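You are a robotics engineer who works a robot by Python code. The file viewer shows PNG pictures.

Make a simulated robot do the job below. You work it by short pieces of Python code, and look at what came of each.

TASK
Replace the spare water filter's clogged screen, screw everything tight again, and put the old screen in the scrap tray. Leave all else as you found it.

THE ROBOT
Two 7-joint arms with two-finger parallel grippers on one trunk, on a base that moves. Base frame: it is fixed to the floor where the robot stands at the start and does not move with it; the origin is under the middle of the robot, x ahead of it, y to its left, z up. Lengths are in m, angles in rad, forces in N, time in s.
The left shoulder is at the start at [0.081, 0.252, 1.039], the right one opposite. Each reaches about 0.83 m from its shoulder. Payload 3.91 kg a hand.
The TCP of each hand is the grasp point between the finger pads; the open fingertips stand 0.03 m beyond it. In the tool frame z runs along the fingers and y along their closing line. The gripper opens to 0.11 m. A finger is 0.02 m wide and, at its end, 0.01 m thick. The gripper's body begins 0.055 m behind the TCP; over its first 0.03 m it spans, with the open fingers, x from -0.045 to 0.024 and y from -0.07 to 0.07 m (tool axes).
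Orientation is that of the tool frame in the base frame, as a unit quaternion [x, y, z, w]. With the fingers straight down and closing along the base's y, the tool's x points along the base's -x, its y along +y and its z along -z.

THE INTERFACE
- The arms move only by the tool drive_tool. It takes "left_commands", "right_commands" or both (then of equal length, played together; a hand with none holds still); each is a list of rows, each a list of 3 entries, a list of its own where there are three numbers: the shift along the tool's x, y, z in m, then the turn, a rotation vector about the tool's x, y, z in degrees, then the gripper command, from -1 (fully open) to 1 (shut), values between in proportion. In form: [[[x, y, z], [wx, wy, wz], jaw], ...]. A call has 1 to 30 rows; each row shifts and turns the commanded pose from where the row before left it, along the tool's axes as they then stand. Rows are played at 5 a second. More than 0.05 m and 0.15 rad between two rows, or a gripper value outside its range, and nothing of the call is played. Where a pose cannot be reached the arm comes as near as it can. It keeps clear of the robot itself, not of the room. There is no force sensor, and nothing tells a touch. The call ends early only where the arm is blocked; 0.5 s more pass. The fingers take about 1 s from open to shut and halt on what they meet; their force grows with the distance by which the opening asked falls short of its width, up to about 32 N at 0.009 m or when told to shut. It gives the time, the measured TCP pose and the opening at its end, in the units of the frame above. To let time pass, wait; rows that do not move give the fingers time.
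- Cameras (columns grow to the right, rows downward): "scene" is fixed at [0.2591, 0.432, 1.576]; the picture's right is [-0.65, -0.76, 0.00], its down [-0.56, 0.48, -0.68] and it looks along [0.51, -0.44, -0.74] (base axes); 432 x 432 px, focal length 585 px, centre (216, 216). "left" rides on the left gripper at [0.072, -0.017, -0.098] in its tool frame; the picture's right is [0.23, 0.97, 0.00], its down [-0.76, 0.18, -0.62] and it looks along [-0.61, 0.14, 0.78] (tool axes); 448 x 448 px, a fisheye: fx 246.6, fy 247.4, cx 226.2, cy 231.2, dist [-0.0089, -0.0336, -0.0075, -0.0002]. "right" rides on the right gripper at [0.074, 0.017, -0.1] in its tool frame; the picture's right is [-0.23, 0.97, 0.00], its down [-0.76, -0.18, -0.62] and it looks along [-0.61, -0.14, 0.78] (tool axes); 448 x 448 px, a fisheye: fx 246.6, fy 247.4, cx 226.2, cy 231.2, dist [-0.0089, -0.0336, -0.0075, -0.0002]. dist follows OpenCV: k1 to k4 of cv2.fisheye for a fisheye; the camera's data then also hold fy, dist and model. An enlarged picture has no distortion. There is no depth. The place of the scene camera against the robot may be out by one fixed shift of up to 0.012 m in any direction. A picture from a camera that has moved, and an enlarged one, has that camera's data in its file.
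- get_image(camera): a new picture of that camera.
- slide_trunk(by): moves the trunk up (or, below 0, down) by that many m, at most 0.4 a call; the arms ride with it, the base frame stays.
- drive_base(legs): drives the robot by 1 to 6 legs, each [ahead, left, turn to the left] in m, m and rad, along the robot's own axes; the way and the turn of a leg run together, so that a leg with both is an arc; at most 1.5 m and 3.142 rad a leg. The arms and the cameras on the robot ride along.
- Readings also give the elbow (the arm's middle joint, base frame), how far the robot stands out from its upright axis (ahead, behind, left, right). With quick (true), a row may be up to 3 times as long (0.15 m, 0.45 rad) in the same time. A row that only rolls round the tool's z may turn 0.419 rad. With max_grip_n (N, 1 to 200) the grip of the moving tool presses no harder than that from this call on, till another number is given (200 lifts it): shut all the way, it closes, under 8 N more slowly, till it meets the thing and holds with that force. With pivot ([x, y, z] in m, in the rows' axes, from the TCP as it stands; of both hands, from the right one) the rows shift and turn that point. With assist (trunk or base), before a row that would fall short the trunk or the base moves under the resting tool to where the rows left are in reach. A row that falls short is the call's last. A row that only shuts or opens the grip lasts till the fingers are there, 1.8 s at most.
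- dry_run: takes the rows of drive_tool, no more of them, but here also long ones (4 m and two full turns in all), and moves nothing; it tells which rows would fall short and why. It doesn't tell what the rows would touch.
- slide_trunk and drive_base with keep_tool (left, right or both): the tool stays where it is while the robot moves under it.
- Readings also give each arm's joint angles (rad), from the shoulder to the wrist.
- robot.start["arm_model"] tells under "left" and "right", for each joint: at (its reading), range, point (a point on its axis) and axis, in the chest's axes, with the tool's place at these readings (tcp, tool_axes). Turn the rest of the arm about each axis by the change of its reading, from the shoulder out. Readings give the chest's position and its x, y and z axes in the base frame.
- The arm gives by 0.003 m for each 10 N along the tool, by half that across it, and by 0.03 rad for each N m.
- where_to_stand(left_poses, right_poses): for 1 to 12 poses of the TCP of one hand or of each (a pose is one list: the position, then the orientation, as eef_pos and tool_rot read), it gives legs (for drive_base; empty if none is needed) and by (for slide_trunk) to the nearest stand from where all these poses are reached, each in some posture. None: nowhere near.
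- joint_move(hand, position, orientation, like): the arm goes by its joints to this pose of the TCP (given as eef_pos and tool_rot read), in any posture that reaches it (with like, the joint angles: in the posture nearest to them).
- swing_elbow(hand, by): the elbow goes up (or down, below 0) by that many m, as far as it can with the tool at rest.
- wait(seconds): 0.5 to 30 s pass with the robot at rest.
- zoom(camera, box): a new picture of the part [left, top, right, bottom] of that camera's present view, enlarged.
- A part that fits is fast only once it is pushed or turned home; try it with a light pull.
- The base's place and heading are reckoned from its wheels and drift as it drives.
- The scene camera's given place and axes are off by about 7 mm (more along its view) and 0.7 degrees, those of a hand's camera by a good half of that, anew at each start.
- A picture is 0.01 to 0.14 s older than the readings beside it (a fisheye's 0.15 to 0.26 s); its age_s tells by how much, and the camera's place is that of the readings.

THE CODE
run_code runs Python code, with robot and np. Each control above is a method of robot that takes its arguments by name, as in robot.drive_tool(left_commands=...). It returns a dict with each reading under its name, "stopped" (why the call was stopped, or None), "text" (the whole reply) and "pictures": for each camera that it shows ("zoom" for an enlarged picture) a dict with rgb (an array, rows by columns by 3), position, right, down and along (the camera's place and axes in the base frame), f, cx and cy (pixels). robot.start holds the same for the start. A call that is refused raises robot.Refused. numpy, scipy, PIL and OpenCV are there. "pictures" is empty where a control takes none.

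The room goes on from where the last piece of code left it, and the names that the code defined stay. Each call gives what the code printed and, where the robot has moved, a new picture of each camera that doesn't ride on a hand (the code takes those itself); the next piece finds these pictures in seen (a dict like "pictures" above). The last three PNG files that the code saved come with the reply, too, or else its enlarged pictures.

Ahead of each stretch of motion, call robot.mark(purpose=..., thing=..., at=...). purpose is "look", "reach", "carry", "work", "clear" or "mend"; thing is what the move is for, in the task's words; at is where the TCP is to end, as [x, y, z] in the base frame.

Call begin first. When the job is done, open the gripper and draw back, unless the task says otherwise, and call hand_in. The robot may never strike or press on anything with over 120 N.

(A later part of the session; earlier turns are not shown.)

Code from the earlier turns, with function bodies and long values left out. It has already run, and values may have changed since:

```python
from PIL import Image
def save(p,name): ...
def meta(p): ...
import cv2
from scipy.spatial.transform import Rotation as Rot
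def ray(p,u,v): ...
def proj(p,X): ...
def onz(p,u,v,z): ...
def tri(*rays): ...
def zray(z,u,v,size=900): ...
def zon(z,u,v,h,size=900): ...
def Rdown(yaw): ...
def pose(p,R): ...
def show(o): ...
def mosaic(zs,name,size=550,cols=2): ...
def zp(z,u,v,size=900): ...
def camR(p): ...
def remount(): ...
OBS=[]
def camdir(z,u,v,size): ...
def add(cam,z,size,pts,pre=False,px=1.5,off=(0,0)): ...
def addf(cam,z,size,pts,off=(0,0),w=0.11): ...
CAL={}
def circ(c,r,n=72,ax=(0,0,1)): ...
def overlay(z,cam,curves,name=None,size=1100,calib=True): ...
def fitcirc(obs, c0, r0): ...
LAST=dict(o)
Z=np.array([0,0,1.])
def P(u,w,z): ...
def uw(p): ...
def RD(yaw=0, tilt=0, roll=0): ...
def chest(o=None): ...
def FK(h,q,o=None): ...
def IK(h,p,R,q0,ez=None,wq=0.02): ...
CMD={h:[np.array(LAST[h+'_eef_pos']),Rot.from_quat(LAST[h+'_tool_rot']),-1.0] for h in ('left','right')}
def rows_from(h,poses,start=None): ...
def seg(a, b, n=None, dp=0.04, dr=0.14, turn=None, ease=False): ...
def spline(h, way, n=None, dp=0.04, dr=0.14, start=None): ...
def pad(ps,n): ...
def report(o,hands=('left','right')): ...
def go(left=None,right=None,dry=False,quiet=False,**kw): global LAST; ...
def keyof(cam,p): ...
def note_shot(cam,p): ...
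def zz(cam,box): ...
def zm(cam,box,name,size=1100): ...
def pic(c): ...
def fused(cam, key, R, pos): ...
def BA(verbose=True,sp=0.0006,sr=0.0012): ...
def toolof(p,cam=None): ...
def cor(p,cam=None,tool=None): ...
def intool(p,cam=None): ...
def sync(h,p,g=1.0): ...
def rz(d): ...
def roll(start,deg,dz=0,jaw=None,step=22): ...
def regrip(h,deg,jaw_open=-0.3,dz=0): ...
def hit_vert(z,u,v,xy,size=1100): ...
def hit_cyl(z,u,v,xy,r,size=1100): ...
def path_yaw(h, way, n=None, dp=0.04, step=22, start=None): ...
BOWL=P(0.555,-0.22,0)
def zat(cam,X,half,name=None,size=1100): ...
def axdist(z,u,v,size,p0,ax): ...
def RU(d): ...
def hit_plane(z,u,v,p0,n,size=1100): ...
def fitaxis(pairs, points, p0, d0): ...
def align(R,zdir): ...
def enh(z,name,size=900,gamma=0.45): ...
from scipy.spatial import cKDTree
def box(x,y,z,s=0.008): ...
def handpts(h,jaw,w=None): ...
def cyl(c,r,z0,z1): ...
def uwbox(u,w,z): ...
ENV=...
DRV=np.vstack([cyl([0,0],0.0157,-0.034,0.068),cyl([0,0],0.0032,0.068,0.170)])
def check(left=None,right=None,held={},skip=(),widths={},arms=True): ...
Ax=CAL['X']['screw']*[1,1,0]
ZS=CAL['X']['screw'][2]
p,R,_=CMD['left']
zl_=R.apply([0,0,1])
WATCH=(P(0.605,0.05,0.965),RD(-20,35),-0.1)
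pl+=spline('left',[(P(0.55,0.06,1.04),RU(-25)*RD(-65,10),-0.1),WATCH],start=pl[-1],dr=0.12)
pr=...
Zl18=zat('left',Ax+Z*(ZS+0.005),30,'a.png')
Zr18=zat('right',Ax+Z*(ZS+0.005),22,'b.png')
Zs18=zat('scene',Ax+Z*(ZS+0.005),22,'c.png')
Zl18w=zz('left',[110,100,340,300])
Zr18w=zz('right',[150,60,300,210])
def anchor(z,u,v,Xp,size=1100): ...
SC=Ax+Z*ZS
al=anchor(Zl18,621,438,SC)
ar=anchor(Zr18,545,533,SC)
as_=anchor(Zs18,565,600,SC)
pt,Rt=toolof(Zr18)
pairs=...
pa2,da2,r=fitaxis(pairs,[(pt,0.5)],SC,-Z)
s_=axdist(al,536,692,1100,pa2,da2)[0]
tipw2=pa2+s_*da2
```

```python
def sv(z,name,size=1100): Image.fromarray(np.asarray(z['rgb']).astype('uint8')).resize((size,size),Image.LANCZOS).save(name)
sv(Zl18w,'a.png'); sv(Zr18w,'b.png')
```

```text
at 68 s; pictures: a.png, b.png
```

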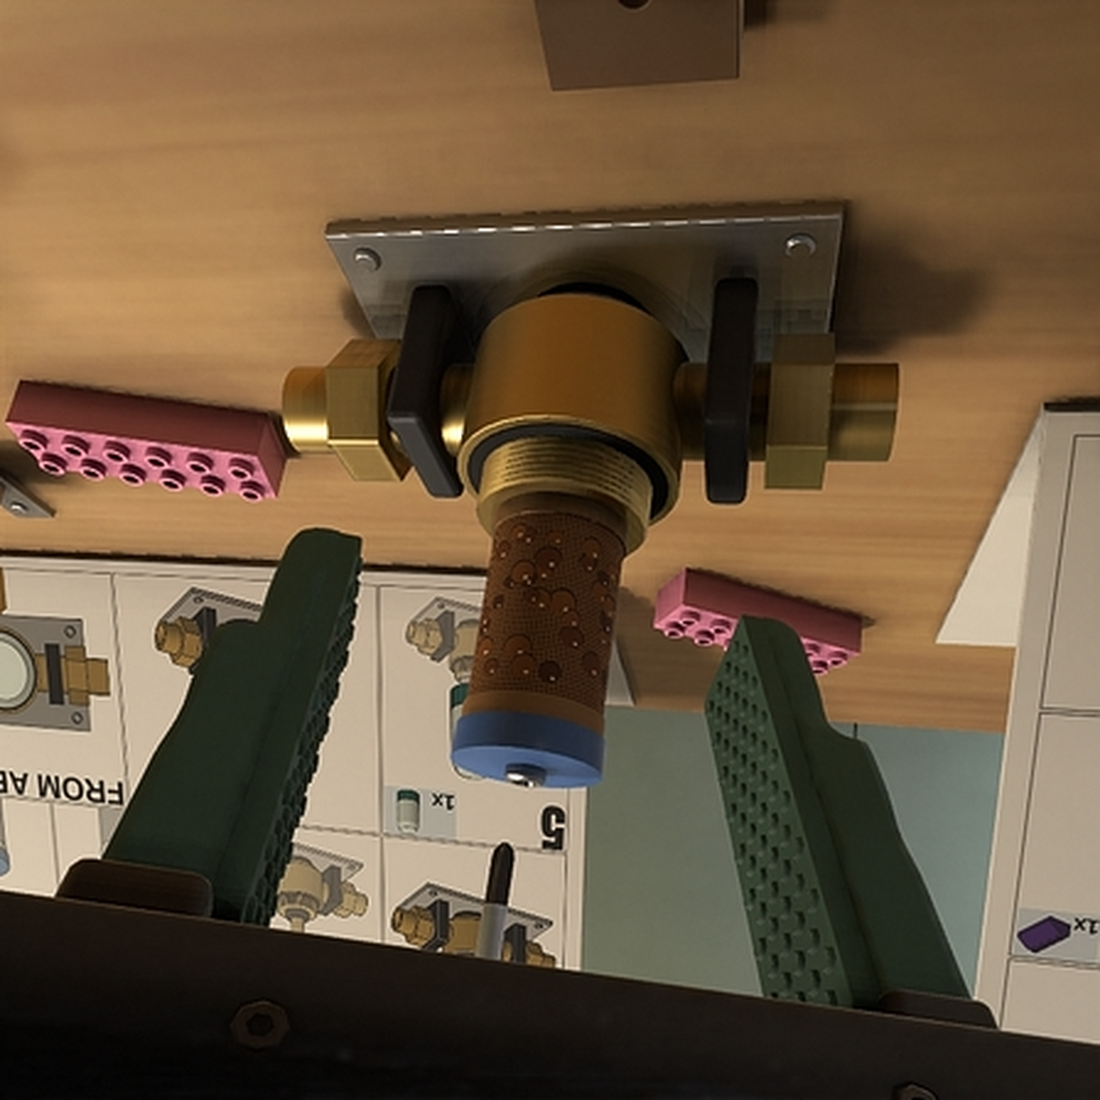

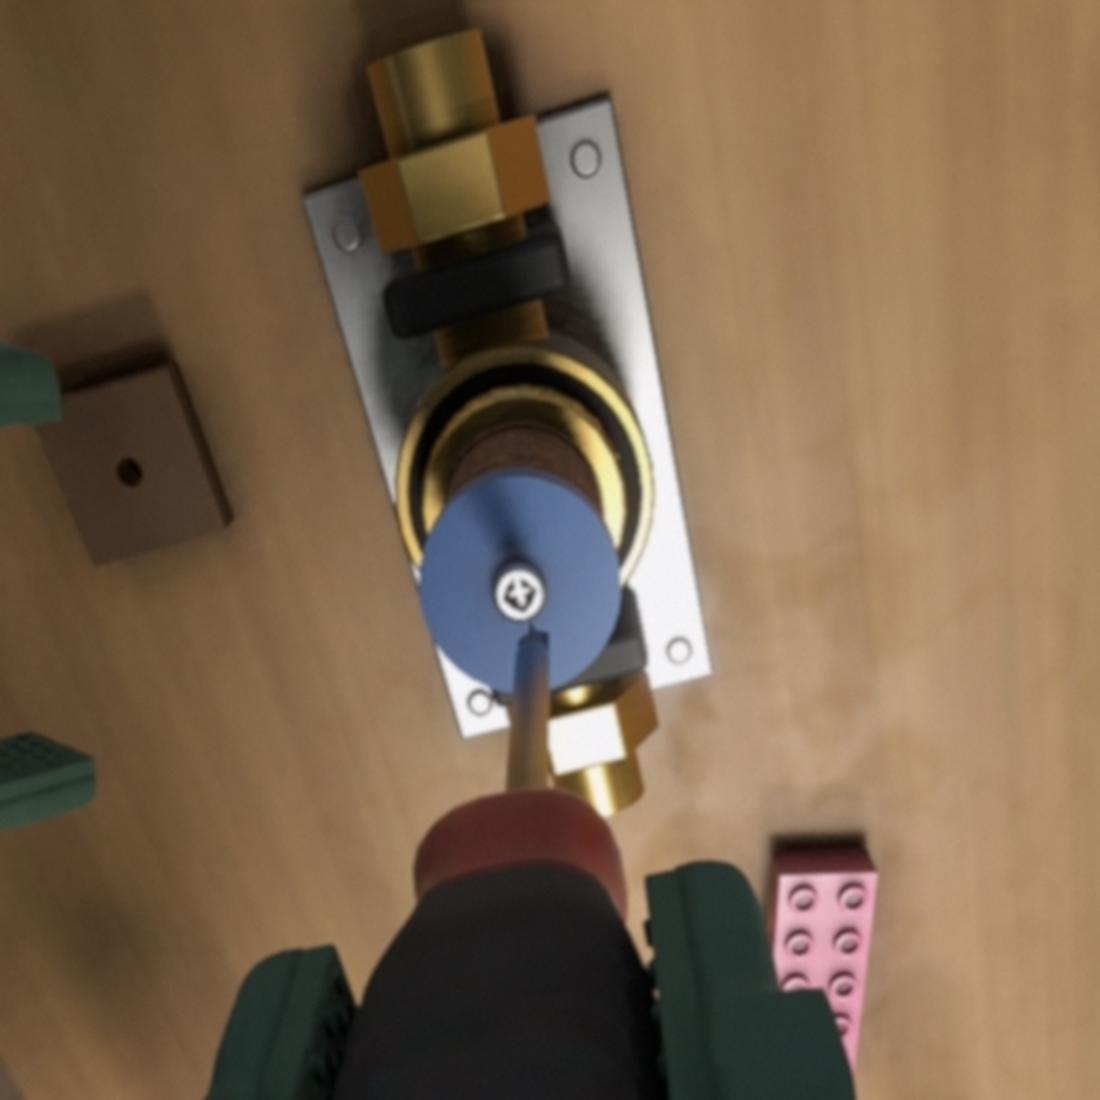

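```python
add('left',Zl18w,1100,dict(boltR=(365,260),boltL=(799,247),pNR=(326,237),pNL=(843,214),bFR=(552,90),bFL=(739,77),pk1=(30,445),pk6=(240,470),pk7=(52,467)))
add('left',Zl18,1100,dict(screw=(621,438)),px=4)
add('right',Zr18w,1100,dict(boltR=(480,703),boltL=(346,234),hole=(128,472),pNR=(464,738),pNL=(304,195),pk6=(803,898)),px=2)
add('right',Zr18,1100,dict(screw=(545,533)),px=3)
add('scene',Zs18,1100,dict(screw=(565,600)),px=3)
BA()
Ax=CAL['X']['screw']*[1,1,0]; ZS=CAL['X']['screw'][2]; SC=Ax+Z*ZS
al=anchor(Zl18,621,438,SC); ar=anchor(Zr18,545,533,SC); as_=anchor(Zs18,565,600,SC)
pt,Rt=toolof(Zr18)
pairs=[(al,1100,(448,955),(546,965)),(al,1100,(424,1090),(531,1099)),(al,1100,(481,750),(577,762)),
       (ar,1100,(528,750),(635,750)),(ar,1100,(505,1090),(630,1090)),(as_,1100,(398,175),(527,155)),(as_,1100,(360,20),(492,0))]
pa2,da2,r=fitaxis(pairs,[(pt,0.5)],SC,-Z); print(r*1000)
s_=axdist(al,536,692,1100,pa2,da2)[0]; tipw2=pa2+s_*da2
print('tip-screw',uw(tipw2-SC)*1000,'axis',uw(da2)); print('tip in tool',Rt.inv().apply(tipw2-pt),'axis in tool',Rt.inv().apply(da2))
print('tool-cmd',uw(pt-CMD['right'][0])*1000,uw((Rt*CMD['right'][1].inv()).as_rotvec())*1000)
print('tip in cmd',CMD['right'][1].inv().apply(tipw2-CMD['right'][0]))
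print('left shot',CAL['shot'][keyof('left',Zl18)])
```

```text
rms 0.8874978986935592 fing [0.3 1.6 1.  0.6 0.4 0.8 0.9 3.9 1.  0.9 0.7 0.5 1.2 0.4 0.2 0.5 1. ]
[('scene', 'pNL', 3.1)]
left [ 0.0008 -0.0054 -0.0139  0.0026  0.0038 -0.0016] [0.0003 0.0006 0.0007 0.0016 0.0015 0.0012]
right [ 0.0049  0.0044  0.0003  0.0008  0.0036 -0.0007] [0.0002 0.0006 0.0007 0.0014 0.0011 0.0012]
scene [ 0.0075 -0.0038  0.0136  0.0085  0.0016 -0.0096] [0.0016 0.0016 0.0014 0.0018 0.0018 0.0015]
base [ 0.0027  0.0025 -0.0027] finger [0.0096 0.0009 0.0278]
screw [0.711  0.0208 0.9482] [0.0003 0.0003 0.0008]
hole [0.6054 0.0454 0.8151] [0.0003 0.0003 0.0008]
boltL [0.6797 0.0804 0.8069] [0.0004 0.0004 0.0009]
anchor mm 0.2; anchor mm 0.01; anchor mm 0.12; [ 0.2775  0.3072  0.0873  0.3753 -0.0567 -0.4415 -0.3019  0.0384 -0.0335
  0.0007]
tip-screw [ 2.6002 -3.3315 15.4983] axis [ 0.0087 -0.0119 -0.9999]
tip in tool [-0.0017  0.0012  0.1676] axis in tool [-0.0104  0.0063  0.9999]
tool-cmd [ 1.2979 -1.2248  0.8199] [-1.341  -2.6045 -3.8889]
tip in cmd [-0.0031  0.0029  0.1668]
left shot [-0.0006 -0.001   0.0018  0.0003  0.0001 -0.0127]
at 68 s; pictures: none, as the robot has not moved
```

```python
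def wait(s=0.5):
    global LAST
    o=robot.wait(seconds=s); LAST=dict(o); return o
o=wait(); report(o)
b=zz('left',[110,100,340,300]); sv(b,'a.png')
print(meta(b),meta(Zl18w))
a0=cv2.cvtColor(np.asarray(Zl18w['rgb']).astype('uint8'),cv2.COLOR_RGB2GRAY).astype('float32')[:220]; a1=cv2.cvtColor(np.asarray(b['rgb']).astype('uint8'),cv2.COLOR_RGB2GRAY).astype('float32')[:220]
print(cv2.phaseCorrelate(a0,a1))
```

```text
t 68.4 stopped None trunk [-0.478, 0.036]
left uwz [0.6045 0.0492 0.9637] err mm [-0.5 -0.8 -1.3] rot err mrad [-1.9  0.3 -7.6] width 0.0604 q [1.536, 0.443, -1.693, 2.347, 0.583, -1.578, 1.557] elbow [0.5823 0.3886 1.1256]
right uwz [0.7115 0.02   1.1307] err mm [ 0.8 -0.6  0.2] rot err mrad [ 0.   0.  -4.8] width 0.0314 q [2.196, 0.19, -1.738, 1.517, 1.92, -1.496, 2.876] elbow [ 0.5963 -0.2662  1.3351]
{'position': array([0.433 , 0.2412, 1.0026]), 'right': array([-0.1874,  0.9734, -0.1322]), 'down': array([0.267 , 0.18  , 0.9468]), 'along': array([ 0.9453,  0.1421, -0.2936]), 'f': 389.4, 'cx': 226.6, 'cy': 290.8, 'age_s': 0.249, 'cam': 'left'} {'position': array([0.4327, 0.2404, 1.0033]), 'right': array([-0.1881,  0.9732, -0.1322]), 'down': array([0.265 , 0.1799, 0.9473]), 'along': array([ 0.9457,  0.1431, -0.2918]), 'f': 389.4, 'cx': 226.6, 'cy': 290.8, 'age_s': 0.24, 'cam': 'left'}
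((-4.25816689102308, 0.17149685371474277), 0.7141080990638262)
at 68 s; pictures: scene, a.png
```

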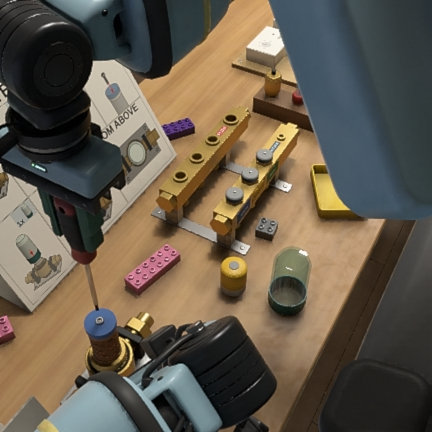

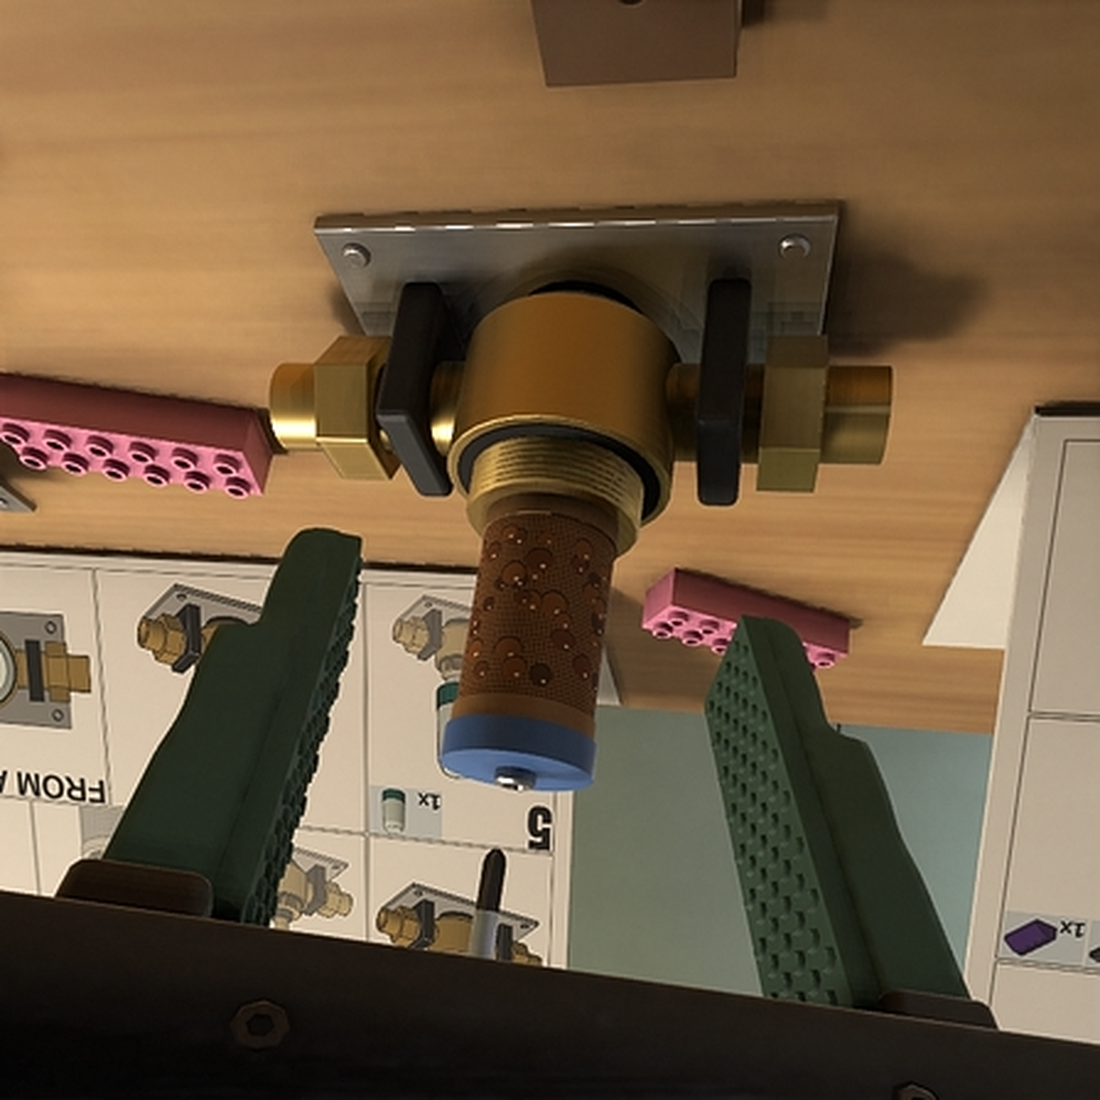

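```python
k18=keyof('left',Zl18); OBS[:]=[o_ for o_ in OBS if o_['key']!=k18]
add('left',b,1100,dict(boltR=(354,257),boltL=(794,248),pNR=(314,231),pNL=(839,214),bFR=(546,86),bFL=(735,77),pk1=(13,436),pk6=(226,467),pk7=(34,459)))
Zl19=zat('left',Ax+Z*(ZS+0.005),30); Zr19=zat('right',Ax+Z*(ZS+0.005),22); Zs19=zat('scene',Ax+Z*(ZS+0.005),22)
mosaic([Zl19,Zr19,Zs19],'a.png',700)
```

```text
at 68 s; pictures: a.png
```

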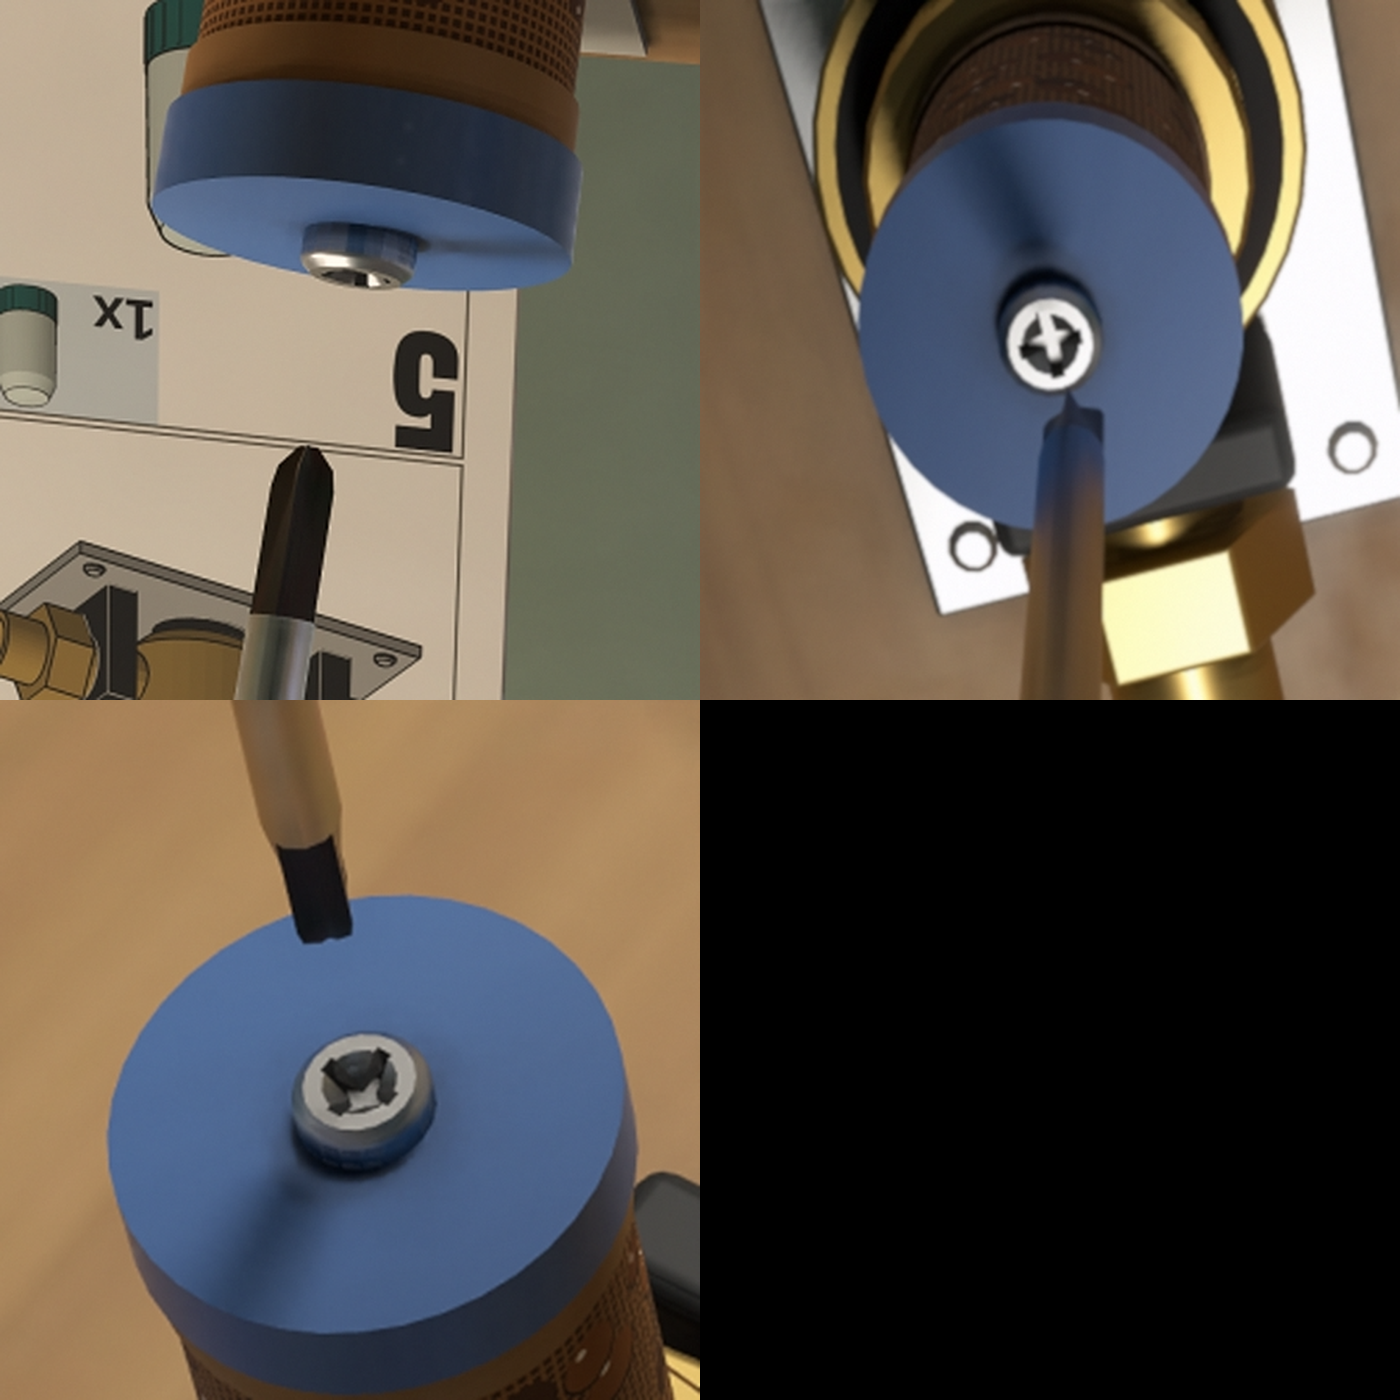

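```python
add('left',Zl19,700,dict(screw=(357,278)),px=3)
BA(); Ax=CAL['X']['screw']*[1,1,0]; ZS=CAL['X']['screw'][2]; SC=Ax+Z*ZS
E=np.array([-0.0023,0.0012,0.1675])
p,R,_=CMD['right']
COFF=(SC+P(0.0026,-0.0033,0.0155))-(p+R.apply(E)); print(uw(COFF))
def drv(yaw,h,lat=(0,0)):   # driver tip h above the screw head's first height
    R=RD(yaw); return (SC+P(lat[0],lat[1],h)-COFF-R.apply(E),R,1)
robot.mark(purpose='work',thing='screw',at=list(drv(-91,-0.004)[0]))
o=go(right=[drv(-91,h) for h in (0.009,0.004,0.001)]); wait()
def views(h=0.003,name='a.png',size=600):
    zs=[zat('left',SC+Z*h,22),zat('right',SC+Z*h,16),zat('scene',SC+Z*h,14)]; mosaic(zs,name,size,3); return zs
V20=views()
```

```text
rms 0.8891546940004832 fing [0.3 1.5 1.1 0.6 0.5 0.8 0.8 3.7 1.  0.9 0.7 0.4 1.3 0.5 0.2 0.5 0.9]
[('scene', 'pNL', 3.6), ('right', 'bFL', 3.0)]
left [ 0.0004 -0.006  -0.0131  0.002   0.0056 -0.0013] [0.0003 0.0006 0.0007 0.0015 0.0014 0.0012]
right [ 0.0048  0.0041  0.0008  0.0015  0.0037 -0.0005] [0.0002 0.0006 0.0007 0.0014 0.0011 0.0012]
scene [ 0.0076 -0.0043  0.0147  0.0072  0.0015 -0.0095] [0.0016 0.0016 0.0013 0.0018 0.0018 0.0015]
base [ 0.0029  0.0025 -0.0021] finger [0.0096 0.0009 0.0284]
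screw [0.7108 0.0208 0.9478] [0.0003 0.0003 0.0008]
hole [0.6053 0.0455 0.8147] [0.0003 0.0003 0.0008]
boltL [0.6796 0.0806 0.8066] [0.0004 0.0004 0.0009]
[ 0.0015 -0.0008  0.0002]
t 69.4 stopped None trunk [-0.478, 0.036]
right uwz [0.709  0.0237 1.1164] err mm [ 0.9 -0.2  0.4] rot err mrad [ 0.   0.  -4.8] width 0.0314 q [2.173, 0.183, -1.751, 1.532, 1.899, -1.471, 2.896] elbow [ 0.5976 -0.2645  1.3271]
at 70 s; pictures: scene, a.png
```

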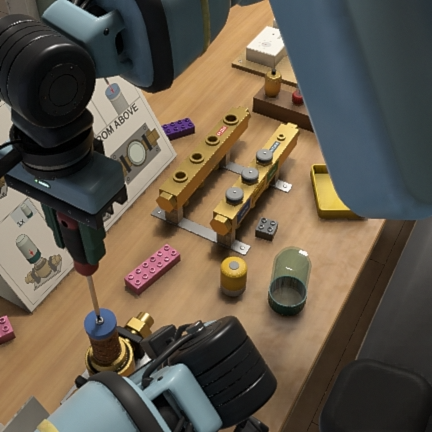

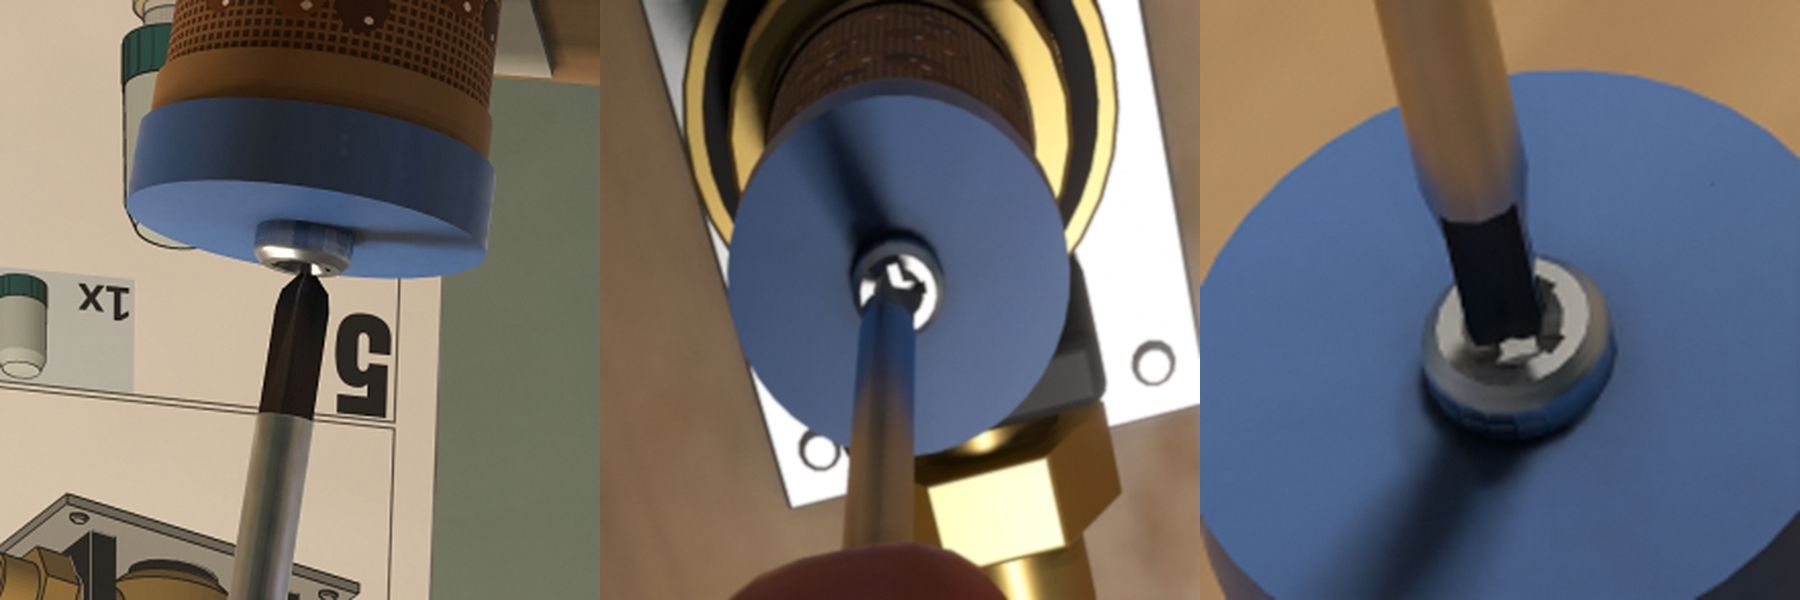

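```python
COFF=COFF+P(-0.0009,0.0005,0)
o=go(right=[drv(-91,h) for h in (0.0,-0.0025,-0.005)]); wait()
V21=views()
```

```text
t 70.8 stopped None trunk [-0.478, 0.036]
right uwz [0.7092 0.0227 1.1129] err mm [ 0.2 -0.7  2.9] rot err mrad [-1.7 -1.1 -4.8] width 0.0314 q [2.166, 0.183, -1.752, 1.529, 1.892, -1.47, 2.892] elbow [ 0.6049 -0.2673  1.3254]
at 71 s; pictures: scene, a.png
```

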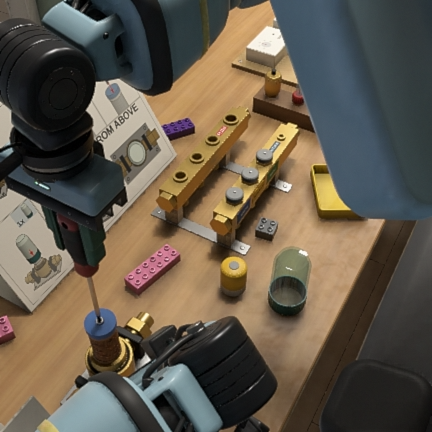

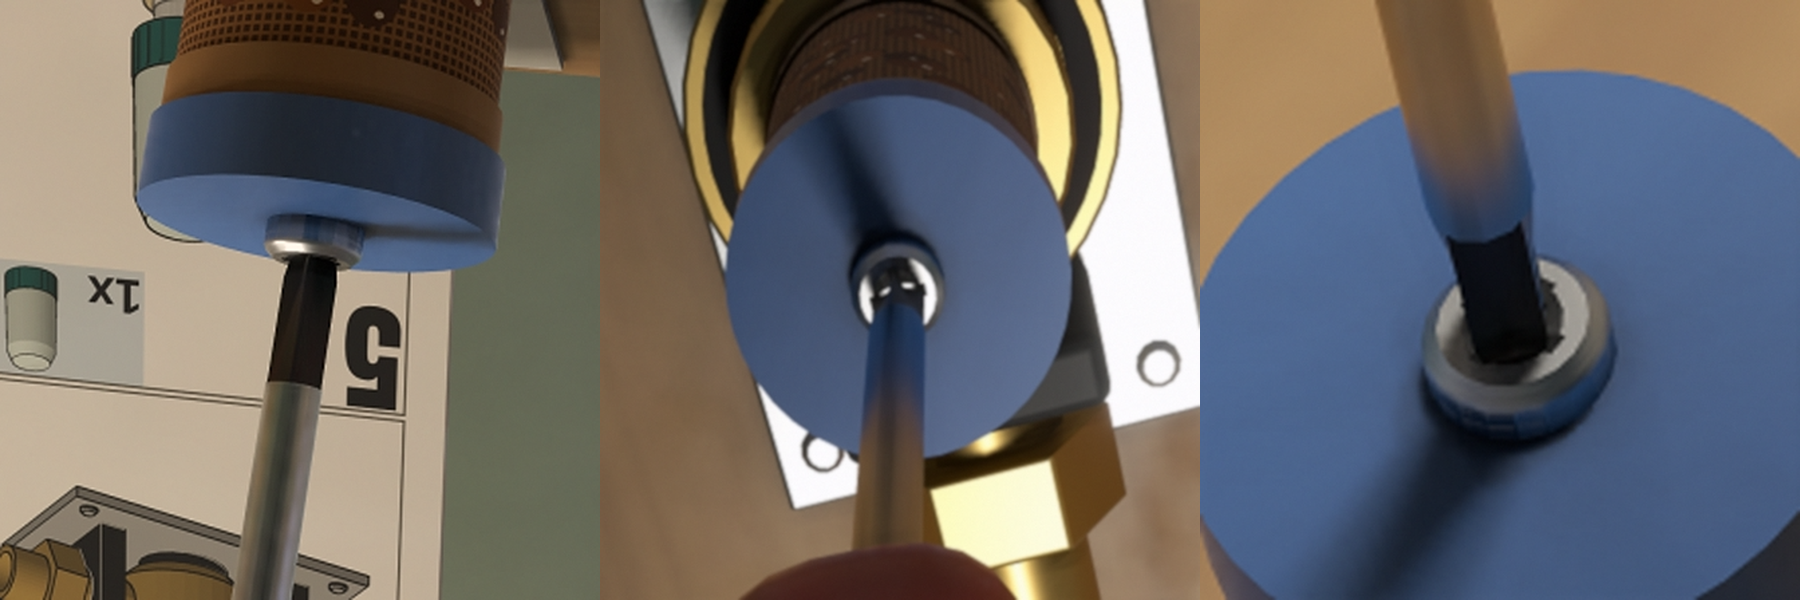

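```python
o=go(right=[drv(-91+8*i,-0.0052) for i in range(1,7)]); wait()
V22=views()
```

```text
t 72.9 stopped None trunk [-0.478, 0.036]
right uwz [0.7081 0.0212 1.1121] err mm [ 0.4 -0.6  2.3] rot err mrad [ 0.3 -7.2 -6.2] width 0.0315 q [2.119, 0.199, -1.693, 1.546, 1.838, -1.511, 2.079] elbow [ 0.6035 -0.2698  1.3117]
at 73 s; pictures: scene, a.png
```

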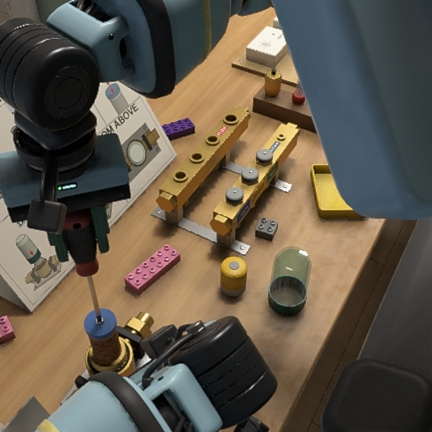

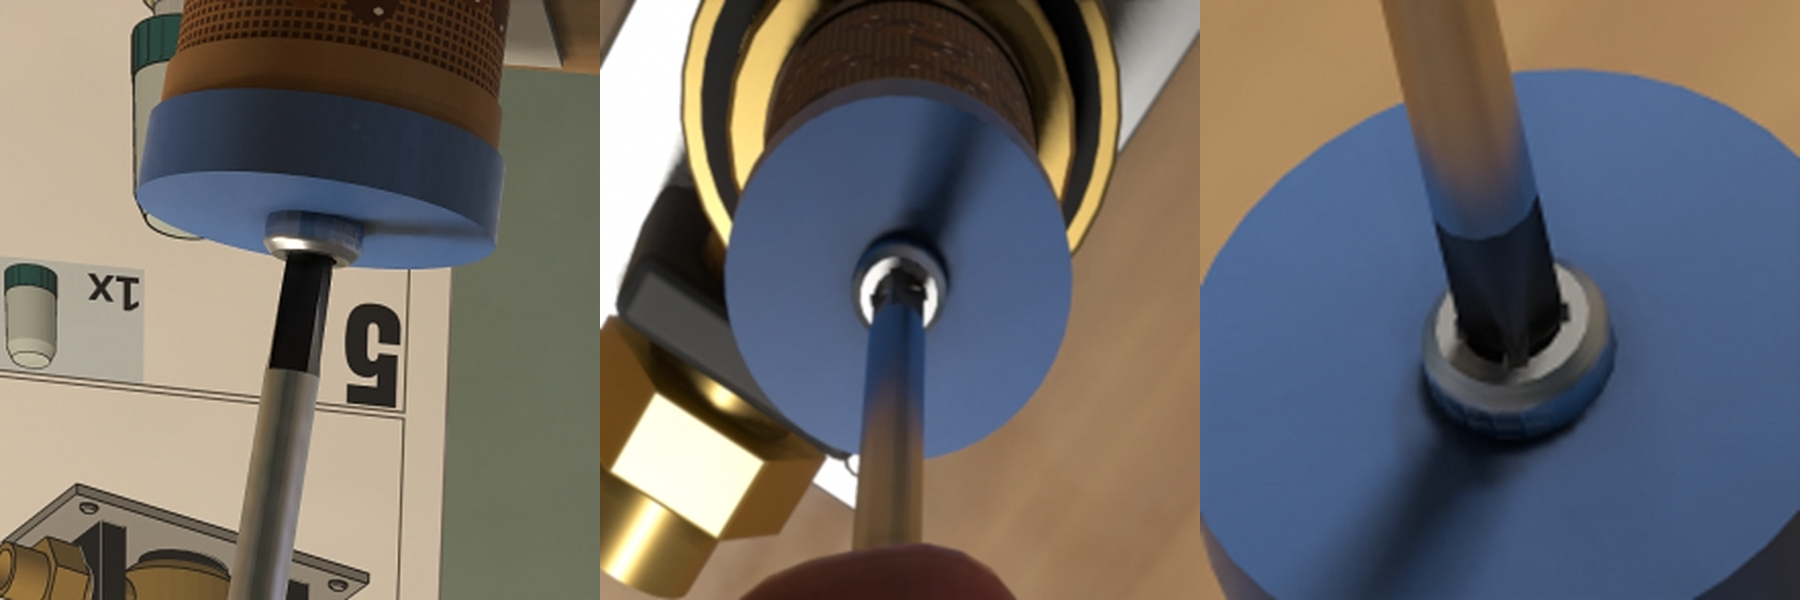

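```python
def stroke(y0,y1,h0,h1,step=22):
    n=int(np.ceil(abs(y1-y0)/step)); return [drv(y0+(y1-y0)*i/n,h0+(h1-h0)*i/n) for i in range(1,n+1)]
try:
    o=go(right=stroke(-43,239,-0.0052,-0.0045,18))
except robot.Refused as e:
    print(e)
wait(); V23=views()
```

```text
t 77.0 stopped None trunk [-0.478, 0.036]
right uwz [0.7097 0.023  1.1136] err mm [-0.6 -0.6  3.1] rot err mrad [-3.2  3.1 -4.8] width 0.0315 q [1.946, 0.188, -1.464, 1.52, 1.665, -1.705, -2.822] elbow [ 0.6147 -0.2644  1.2589]
at 77 s; pictures: scene, a.png
```

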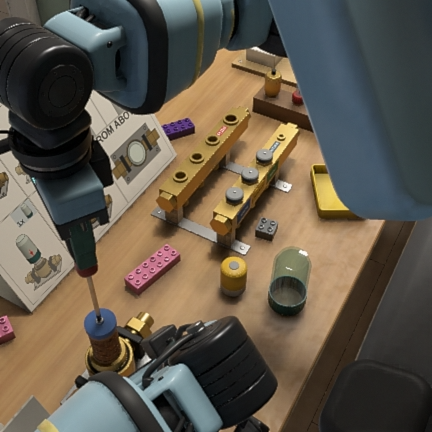

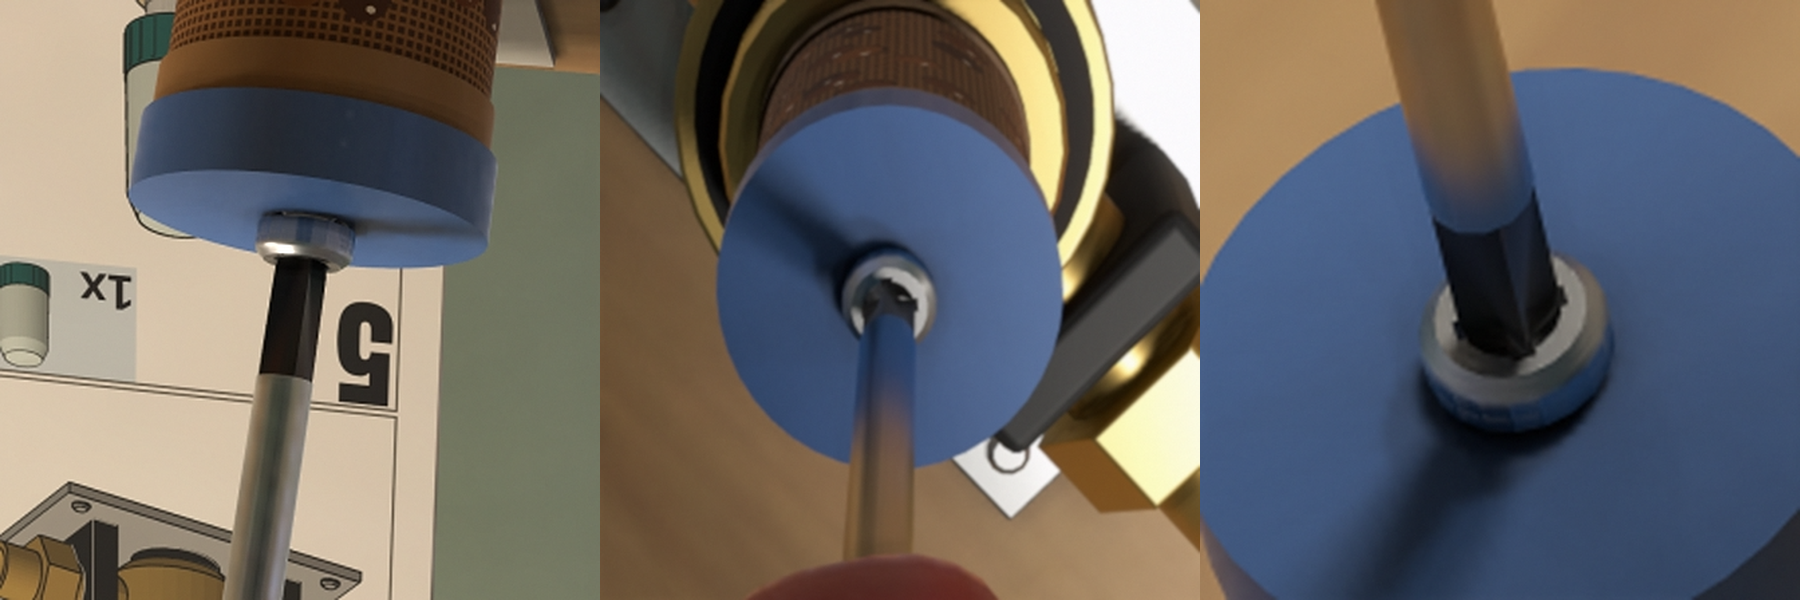

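```python
def tip_in_tool(z,u,v,size=600,off=600,zt=0.1645): return hit_plane(intool(z),u-off,v,[0,0,zt],[0,0,1],size)
print(tip_in_tool(V21[1],898,290),tip_in_tool(V22[1],901,291),tip_in_tool(V23[1],890,300))
ps=[drv(239,0.0),drv(239,0.004)]+stroke(239,-35,0.004,0.003,21)+[drv(-35,0.002)]
o=go(right=ps); wait(); V24=views()
```

```text
[-0.0006  0.0009  0.1645] [-0.0008  0.0012  0.1645] [-0.0006  0.001   0.1645]
t 81.3 stopped None trunk [-0.478, 0.036]
right uwz [0.708  0.0205 1.1159] err mm [ 0.5 -0.9 -1.1] rot err mrad [ 2.7  0.8 -1.8] width 0.0315 q [2.131, 0.197, -1.698, 1.538, 1.859, -1.513, 1.927] elbow [ 0.6019 -0.2676  1.3155]
at 82 s; pictures: scene, a.png
```

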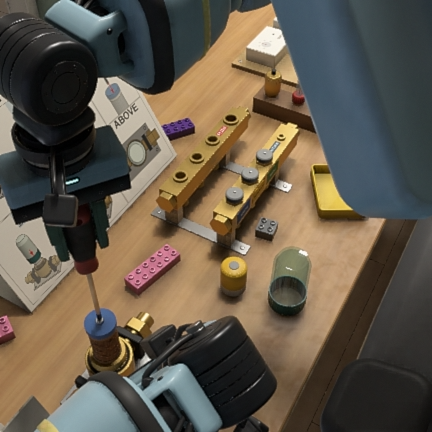

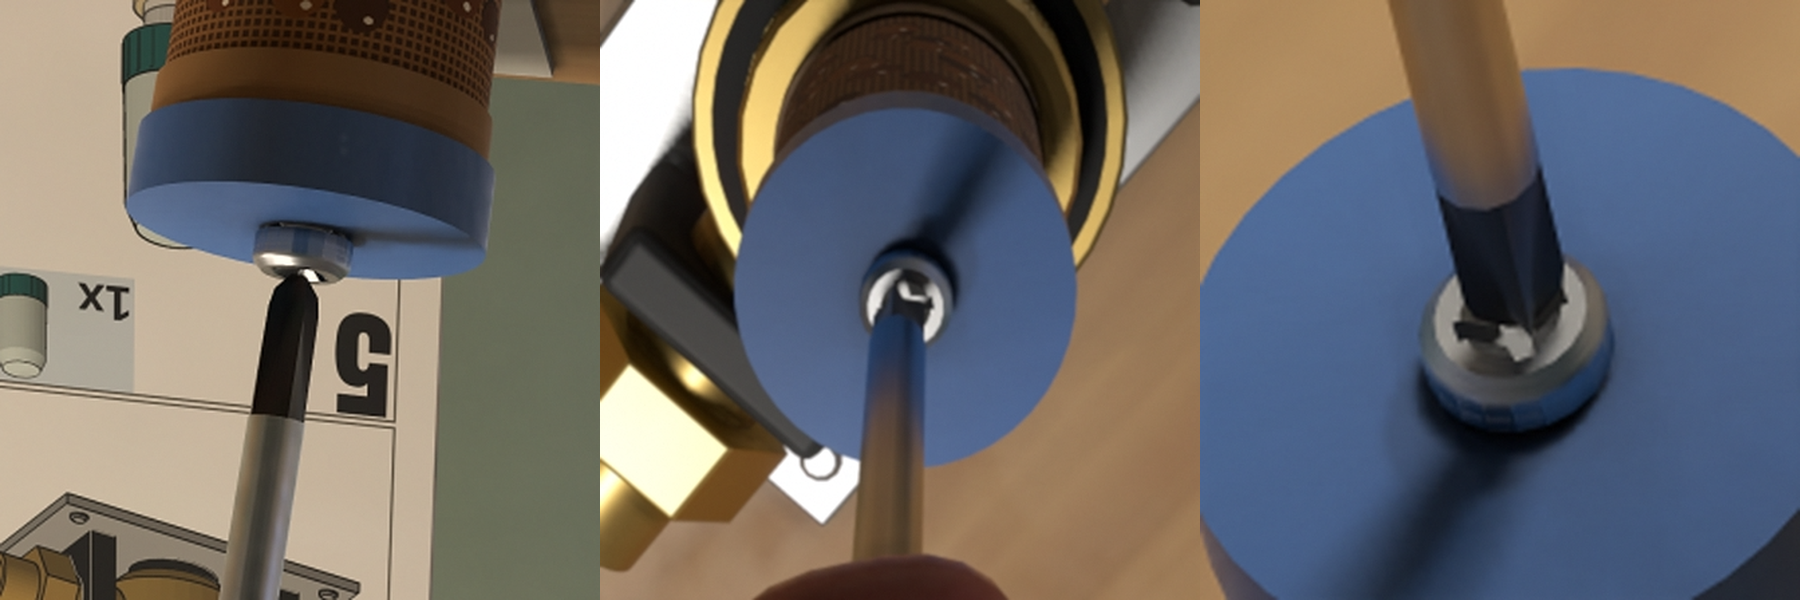

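```python
E2=np.array([-0.0013,0.0012,0.1675]); COFF=COFF-RD(-91).apply(E2-E); E=E2
HS=0.0007   # how far the screw has risen
ps=[drv(-35,HS),drv(-35,HS-0.003),drv(-35,HS-0.0048)]+stroke(-35,239,HS-0.0048,HS-0.0042,21)
o=go(right=ps); wait(); V25=views()
```

```text
t 85.5 stopped None trunk [-0.478, 0.036]
right uwz [0.7107 0.0236 1.1128] err mm [ 0.9 -0.2  1.3] rot err mrad [-6.3 -0.1 -7.6] width 0.0315 q [1.953, 0.187, -1.47, 1.52, 1.67, -1.702, -2.819] elbow [ 0.613  -0.2634  1.2625]
at 86 s; pictures: scene, a.png
```

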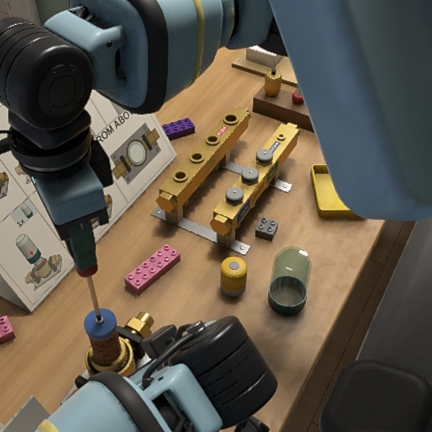

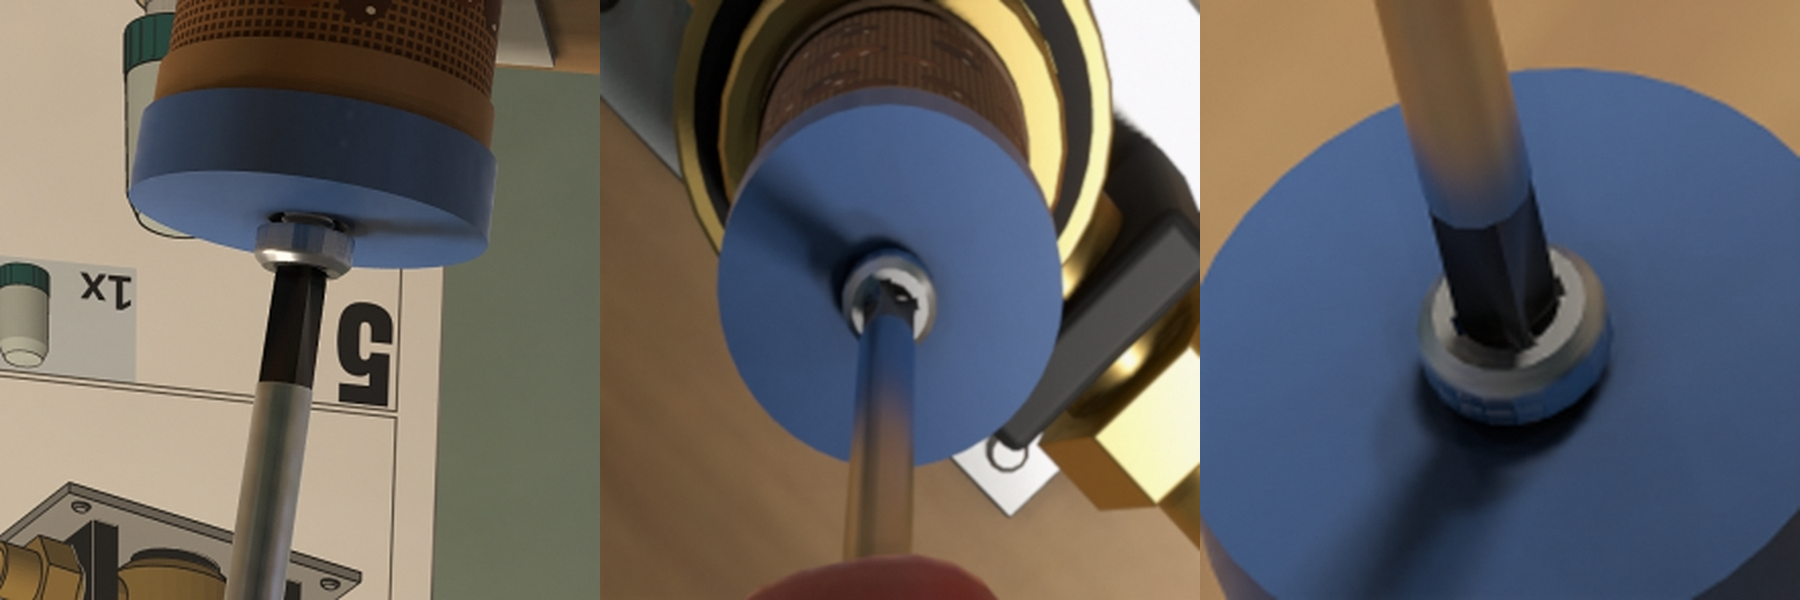

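```python
def gray(z): return cv2.cvtColor(np.asarray(z['rgb']).astype('uint8'),cv2.COLOR_RGB2GRAY).astype('float32')
LB=None
def headshot():
    global LB
    if LB is None:
        uv=proj(cor(pic('left')),SC+Z*0.002); LB=[uv[0]-22,uv[1]-22,uv[0]+22,uv[1]+22]
    return zz('left',LB)
def match(g,tpl):
    r=cv2.matchTemplate(g,tpl,cv2.TM_CCOEFF_NORMED); _,m,_,(x,y)=cv2.minMaxLoc(r)
    f=lambda a,b,c:(a-c)/(2*(a-2*b+c))
    return np.array([x+f(*r[y,x-1:x+2]) if 0<x<r.shape[1]-1 else x,y+f(*r[y-1:y+2,x]) if 0<y<r.shape[0]-1 else y]),m
H0=headshot(); sv(H0,'b.png',896); g0=gray(H0)
```

```text
at 86 s; pictures: b.png
```

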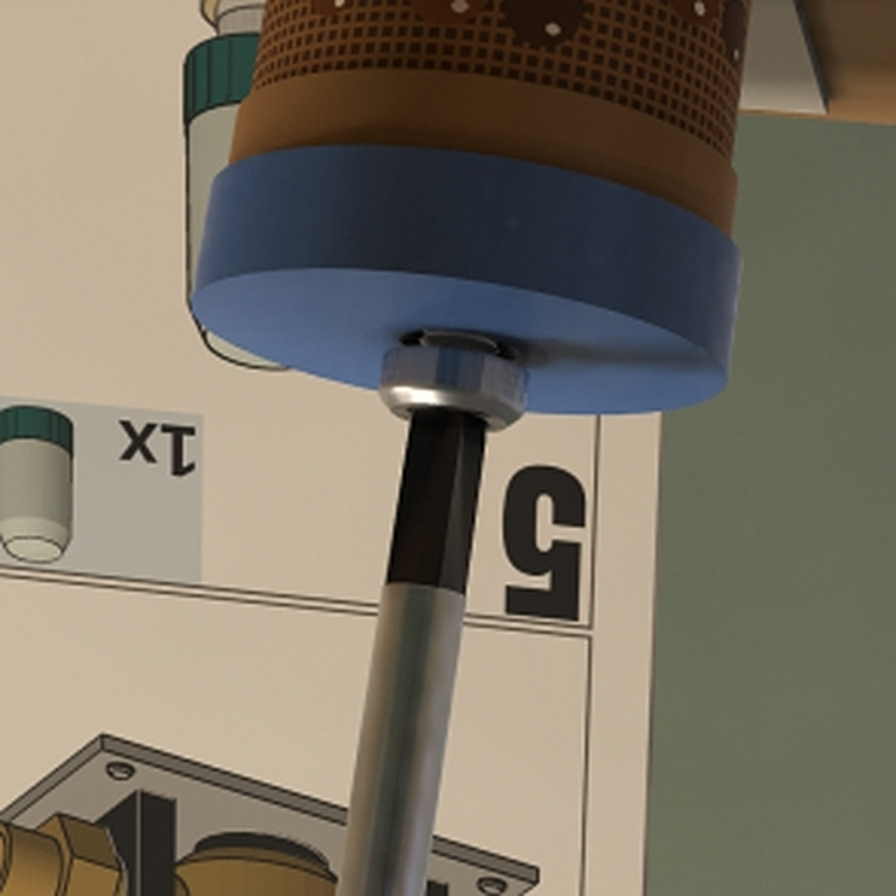

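```python
tH=g0[185:207,196:255]; tC=g0[15:85,140:340]
def head_h(z):
    g=gray(z); a,m1=match(g,tH); b_,m2=match(g,tC); d=(a-[196,185])-(b_-[140,15])
    return 1.67+d[1]/6.85,round(d[0]/6.85+0.13*d[1]/6.85,2),round(m1,2),round(m2,2)
HS=0.00167; shots=[]
def cycle_out(HS,press=0.0048):
    return [drv(239,HS-0.001),drv(239,HS+0.003)]+stroke(239,-35,HS+0.003,HS+0.0025,21.5)+[drv(-35,HS),drv(-35,HS-0.003),drv(-35,HS-press)]
for k in range(3):
    go(right=cycle_out(HS),quiet=True); o=go(right=stroke(-35,239,HS-0.0048,HS-0.0040,21.5),quiet=True)
    z=headshot(); shots.append(z); m=head_h(z); print(k,m,o['stopped'],uw(np.array(o['right_eef_pos'])-CMD['right'][0])*1000)
    rise=m[0]/1000-HS; HS=m[0]/1000
    if rise<0.0005: break
mosaic(shots,'a.png',600,3)
```

```text
0 (np.float64(2.378525998749002), np.float64(0.05), 0.98, 0.99) None [ 1.8636 -0.4276  0.9031]
1 (np.float64(3.13943085385065), np.float64(-0.02), 0.98, 0.99) None [ 1.3756 -1.7398  2.0946]
2 (np.float64(3.6743034797167256), np.float64(0.0), 0.98, 0.98) None [ 1.9465 -0.7785  1.8337]
at 107 s; pictures: scene, a.png
```

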